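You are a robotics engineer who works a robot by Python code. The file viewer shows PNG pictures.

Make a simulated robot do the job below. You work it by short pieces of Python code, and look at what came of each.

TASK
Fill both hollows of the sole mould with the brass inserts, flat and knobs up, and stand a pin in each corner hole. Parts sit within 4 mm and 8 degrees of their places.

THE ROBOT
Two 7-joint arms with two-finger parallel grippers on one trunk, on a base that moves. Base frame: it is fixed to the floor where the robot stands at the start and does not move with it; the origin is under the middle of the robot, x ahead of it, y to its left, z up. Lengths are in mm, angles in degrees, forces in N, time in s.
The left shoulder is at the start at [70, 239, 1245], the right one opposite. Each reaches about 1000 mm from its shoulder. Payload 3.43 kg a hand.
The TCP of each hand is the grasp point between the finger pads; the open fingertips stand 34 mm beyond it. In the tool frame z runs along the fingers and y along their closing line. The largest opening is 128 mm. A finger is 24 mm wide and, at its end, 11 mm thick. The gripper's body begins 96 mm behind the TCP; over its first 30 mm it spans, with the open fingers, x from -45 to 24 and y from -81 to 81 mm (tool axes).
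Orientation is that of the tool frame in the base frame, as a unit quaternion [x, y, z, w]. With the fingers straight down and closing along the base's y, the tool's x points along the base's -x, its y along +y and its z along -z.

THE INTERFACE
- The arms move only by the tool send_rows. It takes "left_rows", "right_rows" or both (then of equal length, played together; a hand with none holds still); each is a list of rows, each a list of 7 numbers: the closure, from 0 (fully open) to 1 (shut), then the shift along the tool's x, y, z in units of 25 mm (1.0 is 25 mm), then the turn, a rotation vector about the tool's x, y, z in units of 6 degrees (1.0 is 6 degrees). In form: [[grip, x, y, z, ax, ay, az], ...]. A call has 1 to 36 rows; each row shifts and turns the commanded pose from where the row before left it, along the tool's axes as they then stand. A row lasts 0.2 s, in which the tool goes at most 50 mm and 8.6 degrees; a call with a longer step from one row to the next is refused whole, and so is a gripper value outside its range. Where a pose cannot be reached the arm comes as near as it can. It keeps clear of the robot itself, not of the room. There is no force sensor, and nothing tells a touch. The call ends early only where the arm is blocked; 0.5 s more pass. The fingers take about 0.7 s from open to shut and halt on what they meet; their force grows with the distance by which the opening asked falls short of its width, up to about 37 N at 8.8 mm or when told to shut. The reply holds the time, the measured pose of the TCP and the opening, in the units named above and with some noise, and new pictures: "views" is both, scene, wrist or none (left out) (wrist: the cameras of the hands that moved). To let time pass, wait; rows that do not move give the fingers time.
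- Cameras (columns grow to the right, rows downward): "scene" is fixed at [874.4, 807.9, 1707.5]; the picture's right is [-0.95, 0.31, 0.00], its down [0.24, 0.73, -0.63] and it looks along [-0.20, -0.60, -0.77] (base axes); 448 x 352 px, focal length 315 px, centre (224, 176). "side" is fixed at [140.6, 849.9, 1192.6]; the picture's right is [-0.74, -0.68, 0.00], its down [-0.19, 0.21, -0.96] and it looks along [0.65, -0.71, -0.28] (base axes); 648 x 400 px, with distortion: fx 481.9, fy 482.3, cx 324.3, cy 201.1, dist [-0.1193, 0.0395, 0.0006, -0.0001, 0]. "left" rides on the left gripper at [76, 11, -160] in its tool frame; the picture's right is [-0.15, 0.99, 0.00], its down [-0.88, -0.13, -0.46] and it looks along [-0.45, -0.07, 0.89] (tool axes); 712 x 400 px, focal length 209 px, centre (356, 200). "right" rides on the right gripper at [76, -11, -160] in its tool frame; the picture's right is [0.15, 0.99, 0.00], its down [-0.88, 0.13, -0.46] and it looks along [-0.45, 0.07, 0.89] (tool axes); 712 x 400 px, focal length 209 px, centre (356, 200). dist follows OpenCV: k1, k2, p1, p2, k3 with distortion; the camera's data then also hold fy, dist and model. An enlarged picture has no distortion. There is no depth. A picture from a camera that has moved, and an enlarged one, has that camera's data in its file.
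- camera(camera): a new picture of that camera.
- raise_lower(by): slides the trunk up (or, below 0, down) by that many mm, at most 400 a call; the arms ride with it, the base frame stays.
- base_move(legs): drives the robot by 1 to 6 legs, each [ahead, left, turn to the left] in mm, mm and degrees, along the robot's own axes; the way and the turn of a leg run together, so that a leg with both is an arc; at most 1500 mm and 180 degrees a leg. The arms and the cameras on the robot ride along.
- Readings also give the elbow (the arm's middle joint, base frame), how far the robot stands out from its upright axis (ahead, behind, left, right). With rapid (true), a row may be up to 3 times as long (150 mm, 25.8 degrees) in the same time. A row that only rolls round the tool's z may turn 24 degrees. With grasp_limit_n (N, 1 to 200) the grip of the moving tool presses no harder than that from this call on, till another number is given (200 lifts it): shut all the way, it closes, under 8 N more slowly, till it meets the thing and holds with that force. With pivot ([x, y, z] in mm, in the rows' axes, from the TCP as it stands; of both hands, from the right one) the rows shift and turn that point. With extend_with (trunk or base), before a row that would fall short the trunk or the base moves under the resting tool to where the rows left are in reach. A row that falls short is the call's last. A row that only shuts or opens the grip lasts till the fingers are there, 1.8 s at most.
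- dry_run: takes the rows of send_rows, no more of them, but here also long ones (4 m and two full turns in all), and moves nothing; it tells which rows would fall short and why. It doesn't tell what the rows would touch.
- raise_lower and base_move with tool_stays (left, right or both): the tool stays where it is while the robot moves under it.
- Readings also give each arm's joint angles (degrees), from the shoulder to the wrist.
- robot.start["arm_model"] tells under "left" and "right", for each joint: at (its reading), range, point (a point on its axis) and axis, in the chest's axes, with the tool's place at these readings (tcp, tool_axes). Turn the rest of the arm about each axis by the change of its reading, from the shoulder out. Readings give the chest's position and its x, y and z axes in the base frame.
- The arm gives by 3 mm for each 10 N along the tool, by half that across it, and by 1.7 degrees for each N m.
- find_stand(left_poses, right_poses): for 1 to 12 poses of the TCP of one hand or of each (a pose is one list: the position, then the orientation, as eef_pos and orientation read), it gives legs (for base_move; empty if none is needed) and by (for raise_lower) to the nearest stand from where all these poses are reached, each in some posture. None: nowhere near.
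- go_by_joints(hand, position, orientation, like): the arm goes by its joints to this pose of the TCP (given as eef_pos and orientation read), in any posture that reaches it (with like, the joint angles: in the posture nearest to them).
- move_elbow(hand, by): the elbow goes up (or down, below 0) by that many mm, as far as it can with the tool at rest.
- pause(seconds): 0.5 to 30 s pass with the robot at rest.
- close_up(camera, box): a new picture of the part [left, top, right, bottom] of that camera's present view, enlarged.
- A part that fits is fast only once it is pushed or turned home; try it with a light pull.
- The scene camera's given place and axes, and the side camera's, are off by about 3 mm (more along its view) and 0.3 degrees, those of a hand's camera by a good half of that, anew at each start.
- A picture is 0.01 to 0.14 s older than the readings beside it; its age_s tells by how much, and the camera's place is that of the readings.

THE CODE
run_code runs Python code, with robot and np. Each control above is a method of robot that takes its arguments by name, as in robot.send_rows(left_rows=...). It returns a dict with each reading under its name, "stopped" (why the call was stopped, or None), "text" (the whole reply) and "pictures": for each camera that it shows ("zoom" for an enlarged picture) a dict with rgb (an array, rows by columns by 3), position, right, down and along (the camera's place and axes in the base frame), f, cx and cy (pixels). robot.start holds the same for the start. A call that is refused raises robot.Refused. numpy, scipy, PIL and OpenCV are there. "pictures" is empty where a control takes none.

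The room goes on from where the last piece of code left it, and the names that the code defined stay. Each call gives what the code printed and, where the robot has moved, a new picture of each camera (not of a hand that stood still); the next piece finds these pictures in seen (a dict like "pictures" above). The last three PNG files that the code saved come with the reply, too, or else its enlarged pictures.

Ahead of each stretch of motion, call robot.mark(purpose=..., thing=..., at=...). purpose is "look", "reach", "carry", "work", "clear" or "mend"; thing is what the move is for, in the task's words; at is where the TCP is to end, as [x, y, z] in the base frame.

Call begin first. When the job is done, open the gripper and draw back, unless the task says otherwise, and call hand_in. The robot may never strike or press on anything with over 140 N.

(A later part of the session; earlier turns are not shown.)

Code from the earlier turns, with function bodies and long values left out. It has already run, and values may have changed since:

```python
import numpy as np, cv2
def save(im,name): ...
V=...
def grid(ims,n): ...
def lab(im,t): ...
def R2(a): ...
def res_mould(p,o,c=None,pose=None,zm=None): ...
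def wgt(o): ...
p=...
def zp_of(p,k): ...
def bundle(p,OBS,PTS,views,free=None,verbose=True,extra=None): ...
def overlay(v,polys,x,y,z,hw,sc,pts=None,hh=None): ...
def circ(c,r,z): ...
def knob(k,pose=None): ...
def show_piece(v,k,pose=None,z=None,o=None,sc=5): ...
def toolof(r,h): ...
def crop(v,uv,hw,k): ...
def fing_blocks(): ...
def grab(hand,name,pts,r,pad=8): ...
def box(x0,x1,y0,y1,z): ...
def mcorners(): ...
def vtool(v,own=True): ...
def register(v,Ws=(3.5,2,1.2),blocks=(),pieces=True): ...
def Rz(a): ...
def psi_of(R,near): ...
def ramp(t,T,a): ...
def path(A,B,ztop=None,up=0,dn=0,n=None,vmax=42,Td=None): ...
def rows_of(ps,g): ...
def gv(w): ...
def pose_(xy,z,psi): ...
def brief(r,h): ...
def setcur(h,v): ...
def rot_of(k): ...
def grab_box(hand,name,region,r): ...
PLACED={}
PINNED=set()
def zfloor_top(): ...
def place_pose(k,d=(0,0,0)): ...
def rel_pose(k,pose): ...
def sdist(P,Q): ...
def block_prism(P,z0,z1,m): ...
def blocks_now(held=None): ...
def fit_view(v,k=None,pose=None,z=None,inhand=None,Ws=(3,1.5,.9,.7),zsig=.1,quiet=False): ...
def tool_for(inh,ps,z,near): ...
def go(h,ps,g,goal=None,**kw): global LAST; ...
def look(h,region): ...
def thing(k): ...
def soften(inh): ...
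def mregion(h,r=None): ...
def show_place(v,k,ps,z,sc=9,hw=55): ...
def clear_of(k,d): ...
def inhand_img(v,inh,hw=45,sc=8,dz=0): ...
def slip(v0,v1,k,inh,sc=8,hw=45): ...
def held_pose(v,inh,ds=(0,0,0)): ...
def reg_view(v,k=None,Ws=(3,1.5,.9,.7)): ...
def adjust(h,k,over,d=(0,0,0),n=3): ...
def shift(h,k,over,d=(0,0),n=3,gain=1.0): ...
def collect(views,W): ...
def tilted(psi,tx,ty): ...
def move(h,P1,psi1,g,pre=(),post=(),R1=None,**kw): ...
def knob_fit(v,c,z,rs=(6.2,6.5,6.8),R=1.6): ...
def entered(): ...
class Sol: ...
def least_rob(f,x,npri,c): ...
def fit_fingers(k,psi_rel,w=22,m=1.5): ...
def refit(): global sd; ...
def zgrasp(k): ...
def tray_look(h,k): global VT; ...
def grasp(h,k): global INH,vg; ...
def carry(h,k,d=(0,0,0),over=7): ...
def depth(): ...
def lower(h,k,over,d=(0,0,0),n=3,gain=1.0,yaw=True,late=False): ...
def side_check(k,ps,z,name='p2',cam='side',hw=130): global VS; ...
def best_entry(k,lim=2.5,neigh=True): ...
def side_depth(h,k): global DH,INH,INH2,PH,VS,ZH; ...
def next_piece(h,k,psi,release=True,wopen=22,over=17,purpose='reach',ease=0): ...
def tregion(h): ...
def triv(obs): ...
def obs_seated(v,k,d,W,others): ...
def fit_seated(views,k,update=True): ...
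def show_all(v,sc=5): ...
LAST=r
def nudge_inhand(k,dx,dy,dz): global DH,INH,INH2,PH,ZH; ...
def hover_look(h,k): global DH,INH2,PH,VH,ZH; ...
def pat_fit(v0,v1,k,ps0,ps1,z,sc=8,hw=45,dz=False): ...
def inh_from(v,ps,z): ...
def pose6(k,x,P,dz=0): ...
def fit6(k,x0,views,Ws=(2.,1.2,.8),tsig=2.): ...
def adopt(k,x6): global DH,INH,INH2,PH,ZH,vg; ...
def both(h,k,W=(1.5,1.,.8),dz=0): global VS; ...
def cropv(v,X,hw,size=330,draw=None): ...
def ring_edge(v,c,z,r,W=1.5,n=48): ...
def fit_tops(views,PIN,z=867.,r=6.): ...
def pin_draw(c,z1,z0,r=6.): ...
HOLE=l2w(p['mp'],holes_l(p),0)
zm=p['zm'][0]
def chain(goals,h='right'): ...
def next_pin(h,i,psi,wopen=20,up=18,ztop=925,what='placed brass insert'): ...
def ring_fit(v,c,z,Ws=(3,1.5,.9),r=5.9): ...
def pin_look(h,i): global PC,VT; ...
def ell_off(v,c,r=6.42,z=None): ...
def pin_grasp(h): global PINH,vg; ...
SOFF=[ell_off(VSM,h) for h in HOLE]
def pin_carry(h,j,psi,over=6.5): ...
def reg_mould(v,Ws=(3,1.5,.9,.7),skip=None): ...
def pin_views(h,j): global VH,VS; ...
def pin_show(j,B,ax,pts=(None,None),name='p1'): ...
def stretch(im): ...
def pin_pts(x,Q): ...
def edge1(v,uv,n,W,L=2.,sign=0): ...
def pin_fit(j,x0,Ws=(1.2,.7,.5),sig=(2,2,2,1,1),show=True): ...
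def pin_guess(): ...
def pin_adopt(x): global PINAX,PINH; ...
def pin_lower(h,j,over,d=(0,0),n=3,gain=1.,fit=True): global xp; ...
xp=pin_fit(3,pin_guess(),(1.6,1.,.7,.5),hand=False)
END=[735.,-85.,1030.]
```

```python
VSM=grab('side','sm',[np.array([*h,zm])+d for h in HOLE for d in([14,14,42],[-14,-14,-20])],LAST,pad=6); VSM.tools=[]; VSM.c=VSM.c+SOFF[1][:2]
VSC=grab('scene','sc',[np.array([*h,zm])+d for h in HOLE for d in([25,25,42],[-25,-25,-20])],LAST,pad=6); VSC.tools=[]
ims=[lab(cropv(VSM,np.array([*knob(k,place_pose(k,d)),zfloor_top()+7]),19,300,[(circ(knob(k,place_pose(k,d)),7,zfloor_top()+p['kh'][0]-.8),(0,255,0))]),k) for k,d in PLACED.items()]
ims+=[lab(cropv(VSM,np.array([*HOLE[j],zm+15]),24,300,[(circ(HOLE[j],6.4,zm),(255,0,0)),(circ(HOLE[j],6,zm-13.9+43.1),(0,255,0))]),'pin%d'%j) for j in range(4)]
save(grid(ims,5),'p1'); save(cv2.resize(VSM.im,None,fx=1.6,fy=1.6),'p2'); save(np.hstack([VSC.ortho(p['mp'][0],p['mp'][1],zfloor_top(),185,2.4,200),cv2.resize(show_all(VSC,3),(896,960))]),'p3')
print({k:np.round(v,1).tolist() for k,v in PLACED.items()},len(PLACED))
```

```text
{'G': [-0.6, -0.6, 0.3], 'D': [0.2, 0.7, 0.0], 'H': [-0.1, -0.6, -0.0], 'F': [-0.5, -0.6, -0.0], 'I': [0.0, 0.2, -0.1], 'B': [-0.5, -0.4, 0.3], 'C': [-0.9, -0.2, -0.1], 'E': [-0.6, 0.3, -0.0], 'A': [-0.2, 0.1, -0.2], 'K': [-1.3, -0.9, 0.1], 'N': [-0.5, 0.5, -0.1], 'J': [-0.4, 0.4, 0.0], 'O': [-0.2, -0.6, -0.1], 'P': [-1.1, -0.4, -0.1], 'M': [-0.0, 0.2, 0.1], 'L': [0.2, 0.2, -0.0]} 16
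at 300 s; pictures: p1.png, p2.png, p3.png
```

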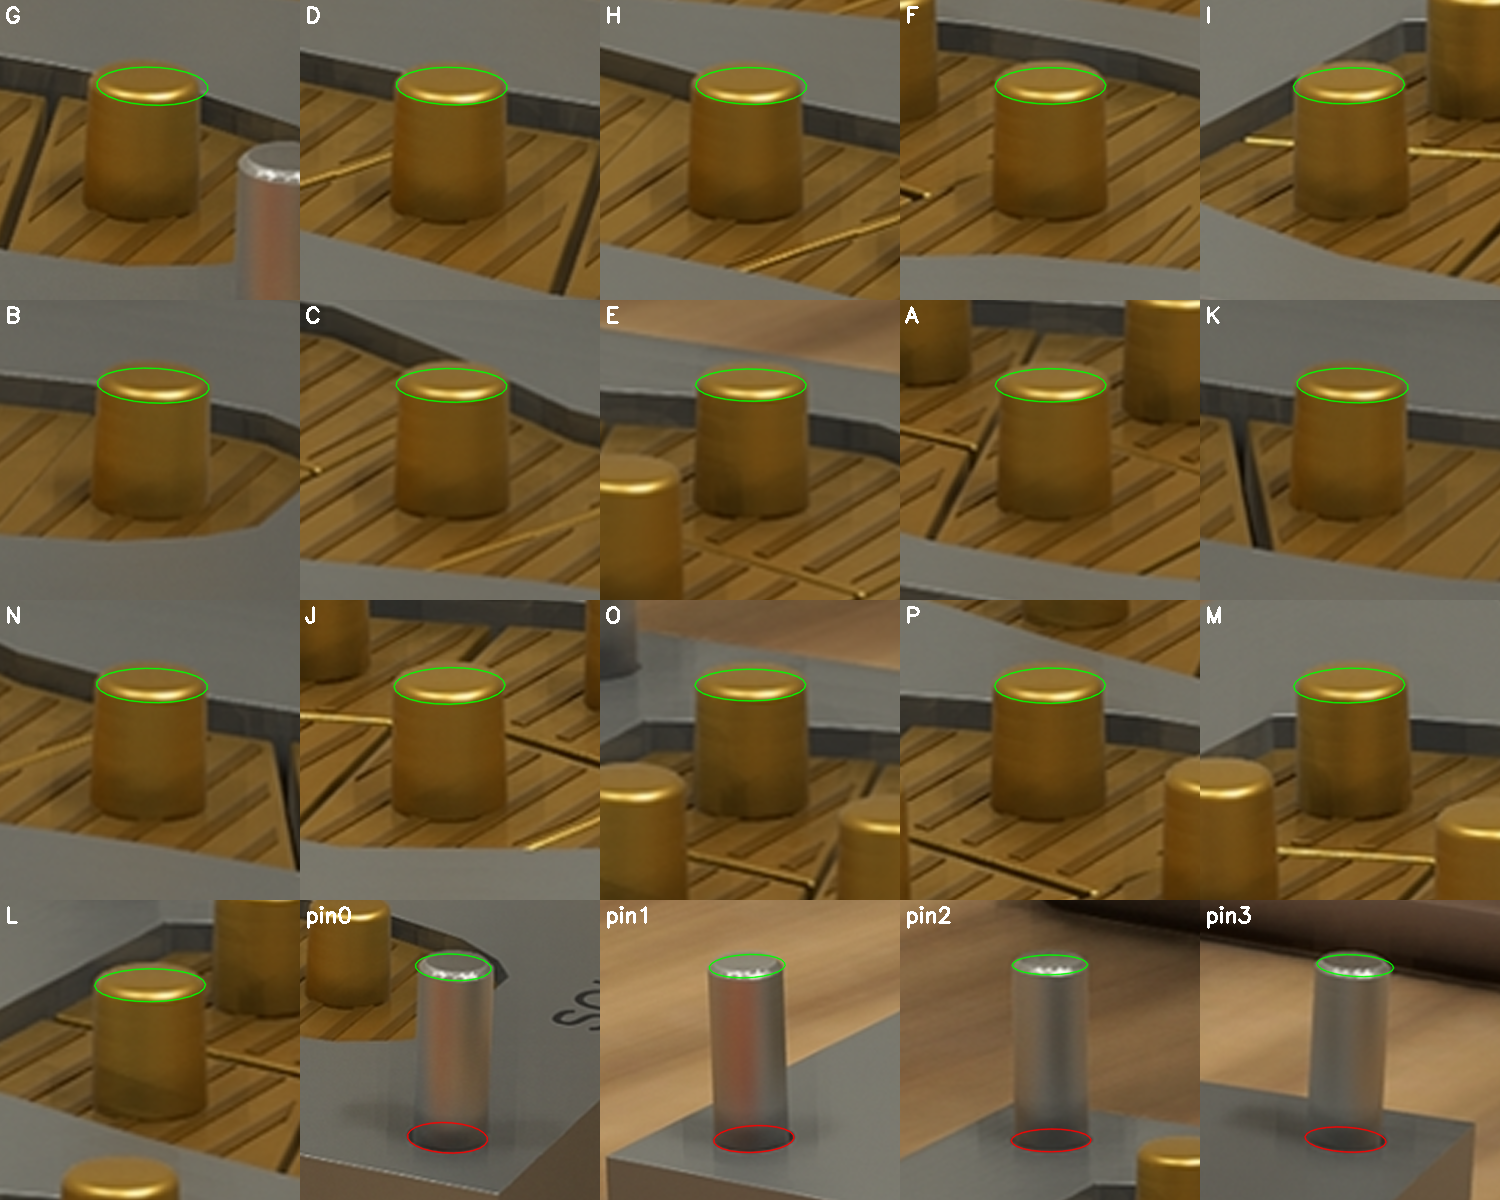

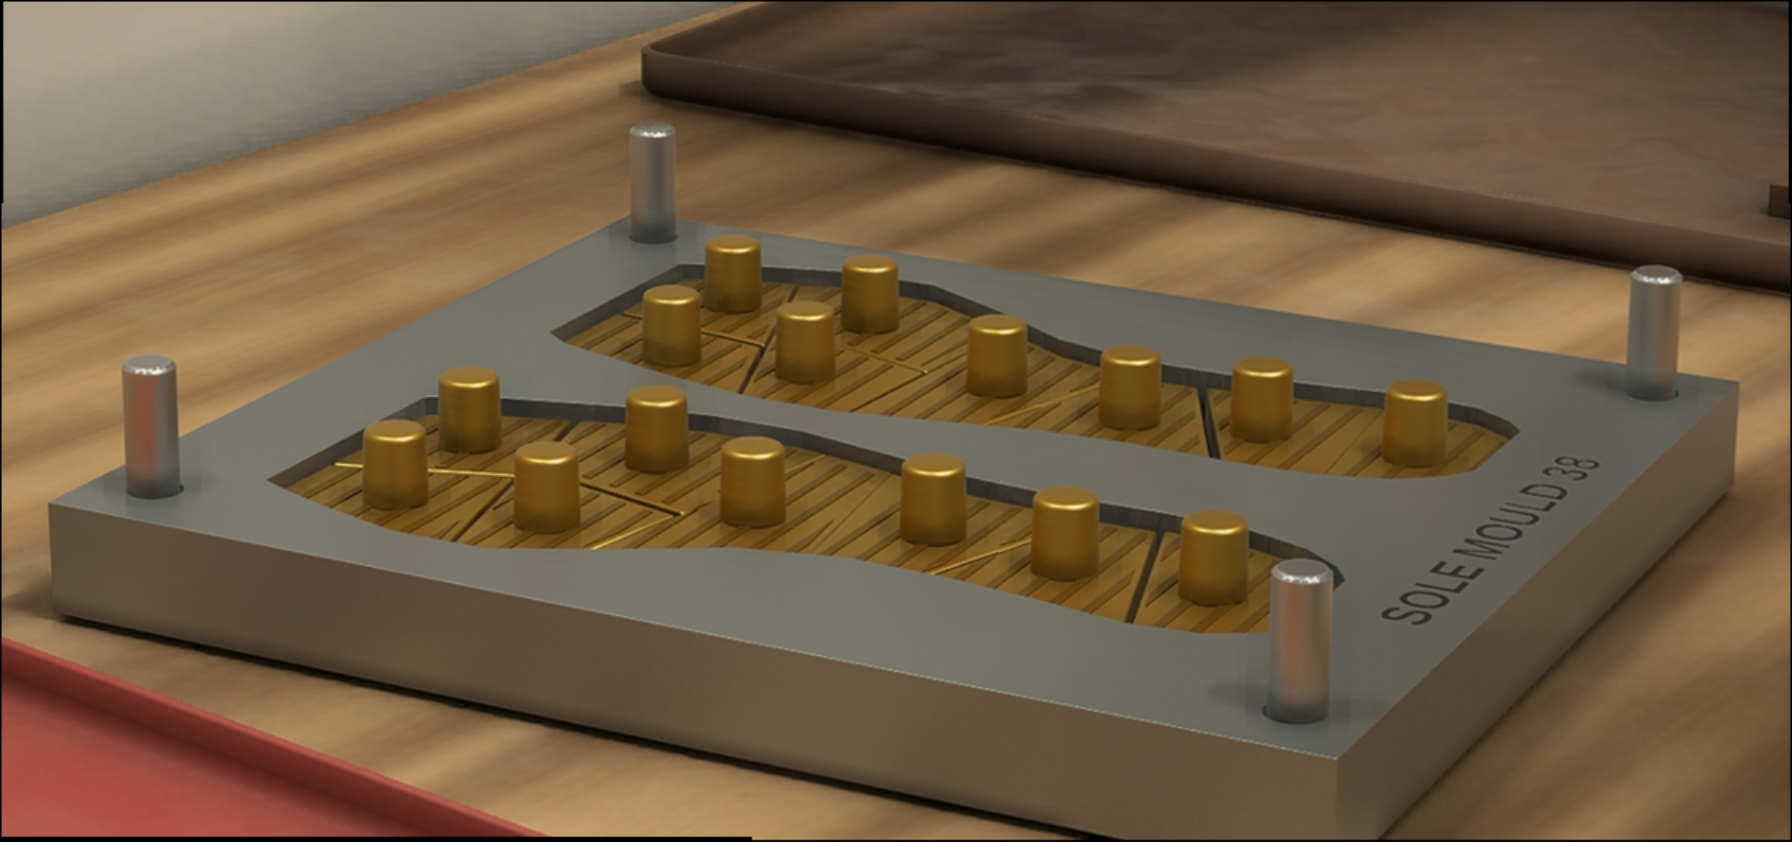

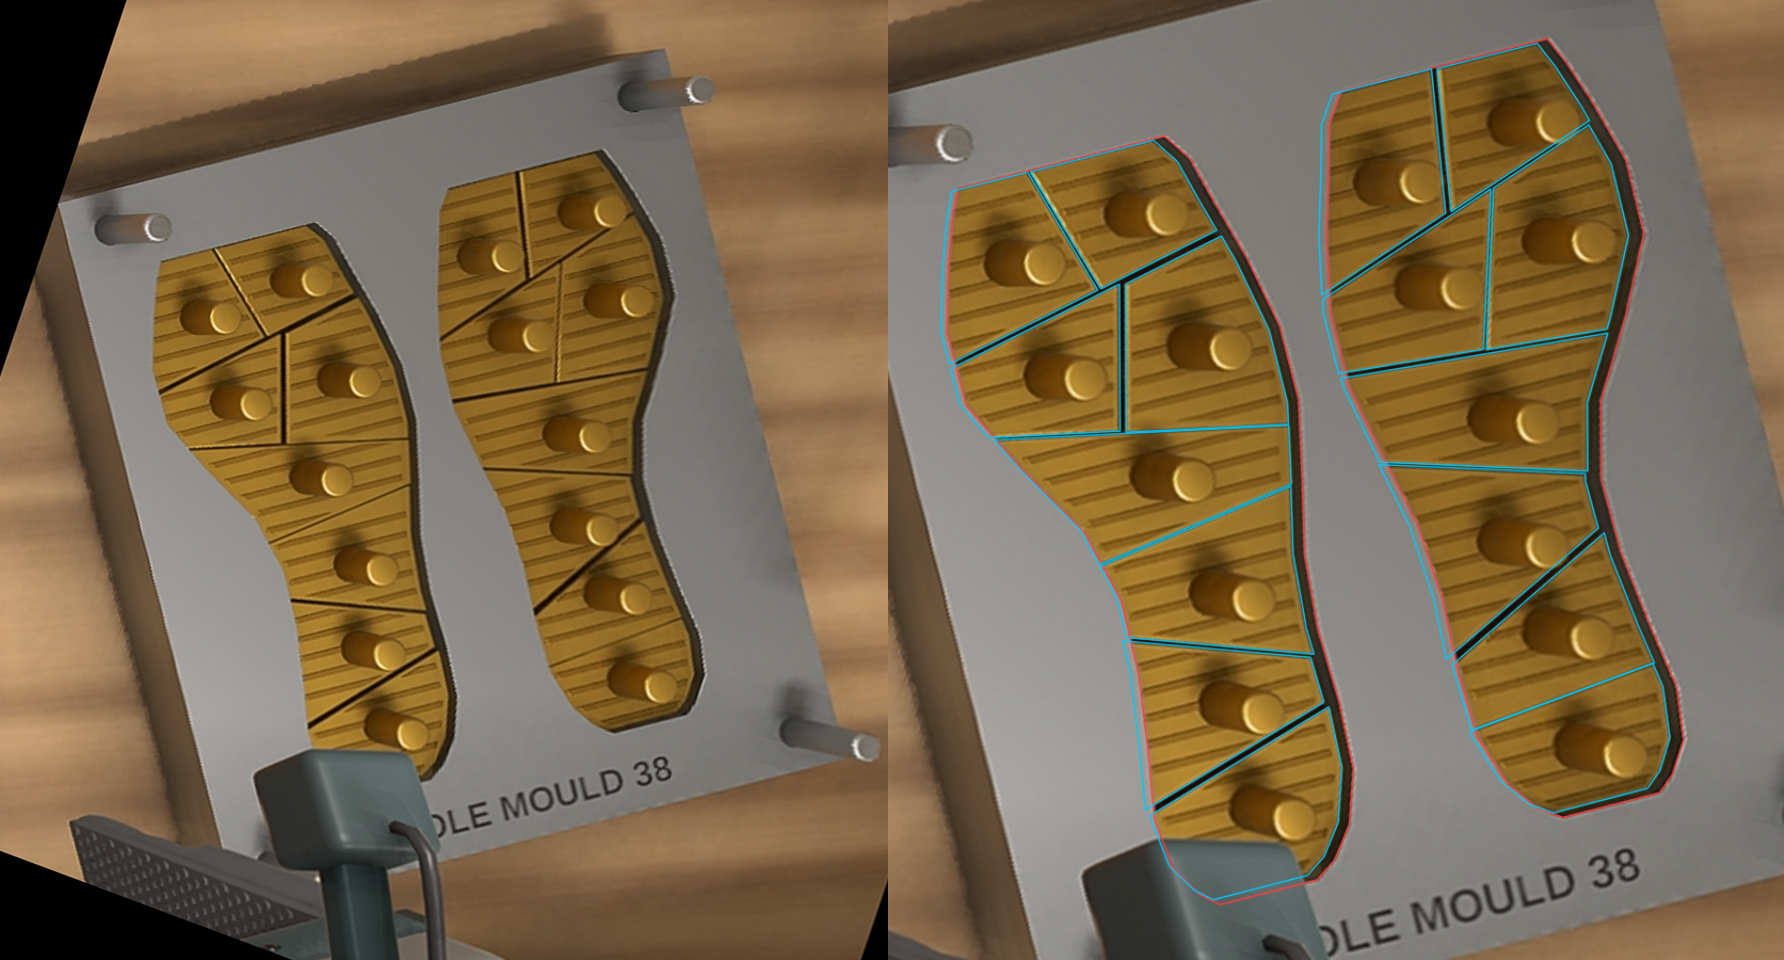

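```python
S0=robot.start['pictures']
a=robot.camera(camera='scene')['pictures']['scene']['rgb']; b=robot.camera(camera='side')['pictures']['side']['rgb']
save(cv2.resize(np.hstack([S0['scene']['rgb'],a]),None,fx=2,fy=2),'p1'); save(cv2.resize(np.hstack([S0['side']['rgb'],b]),None,fx=1.4,fy=1.4),'p2')
```

```text
at 300 s; pictures: p1.png, p2.png
```

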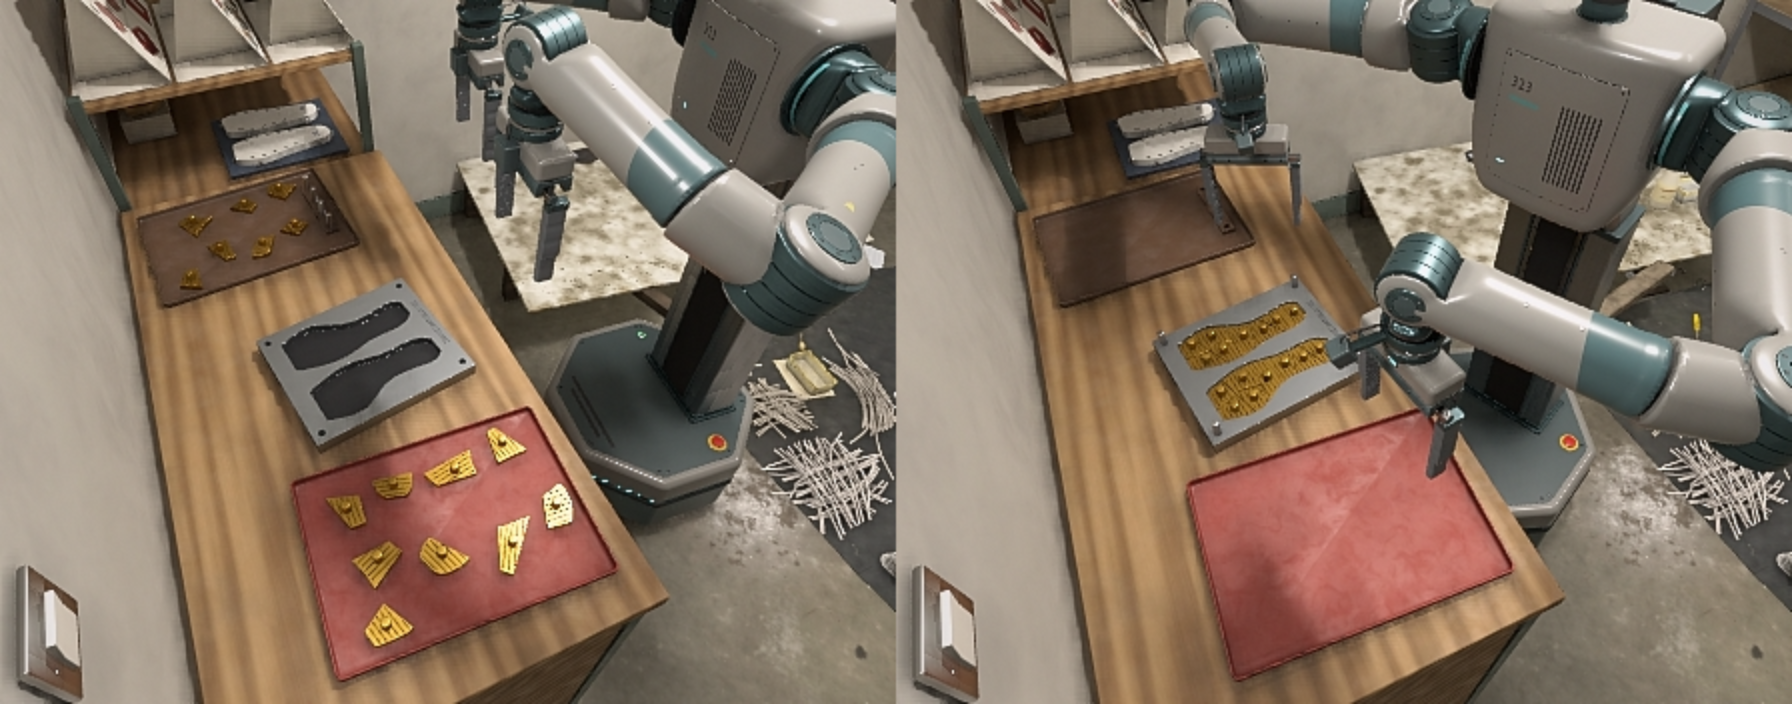

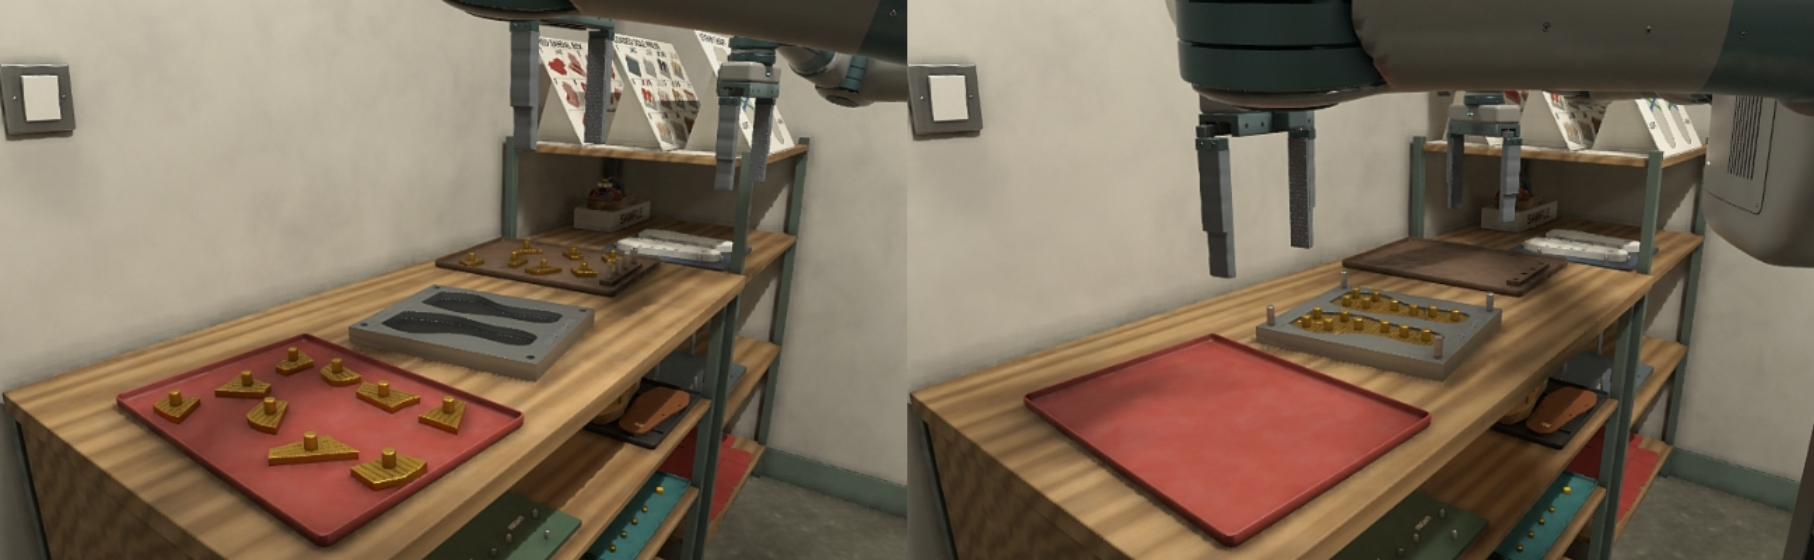

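Request:
hand_in()

```text
Handed in.
```

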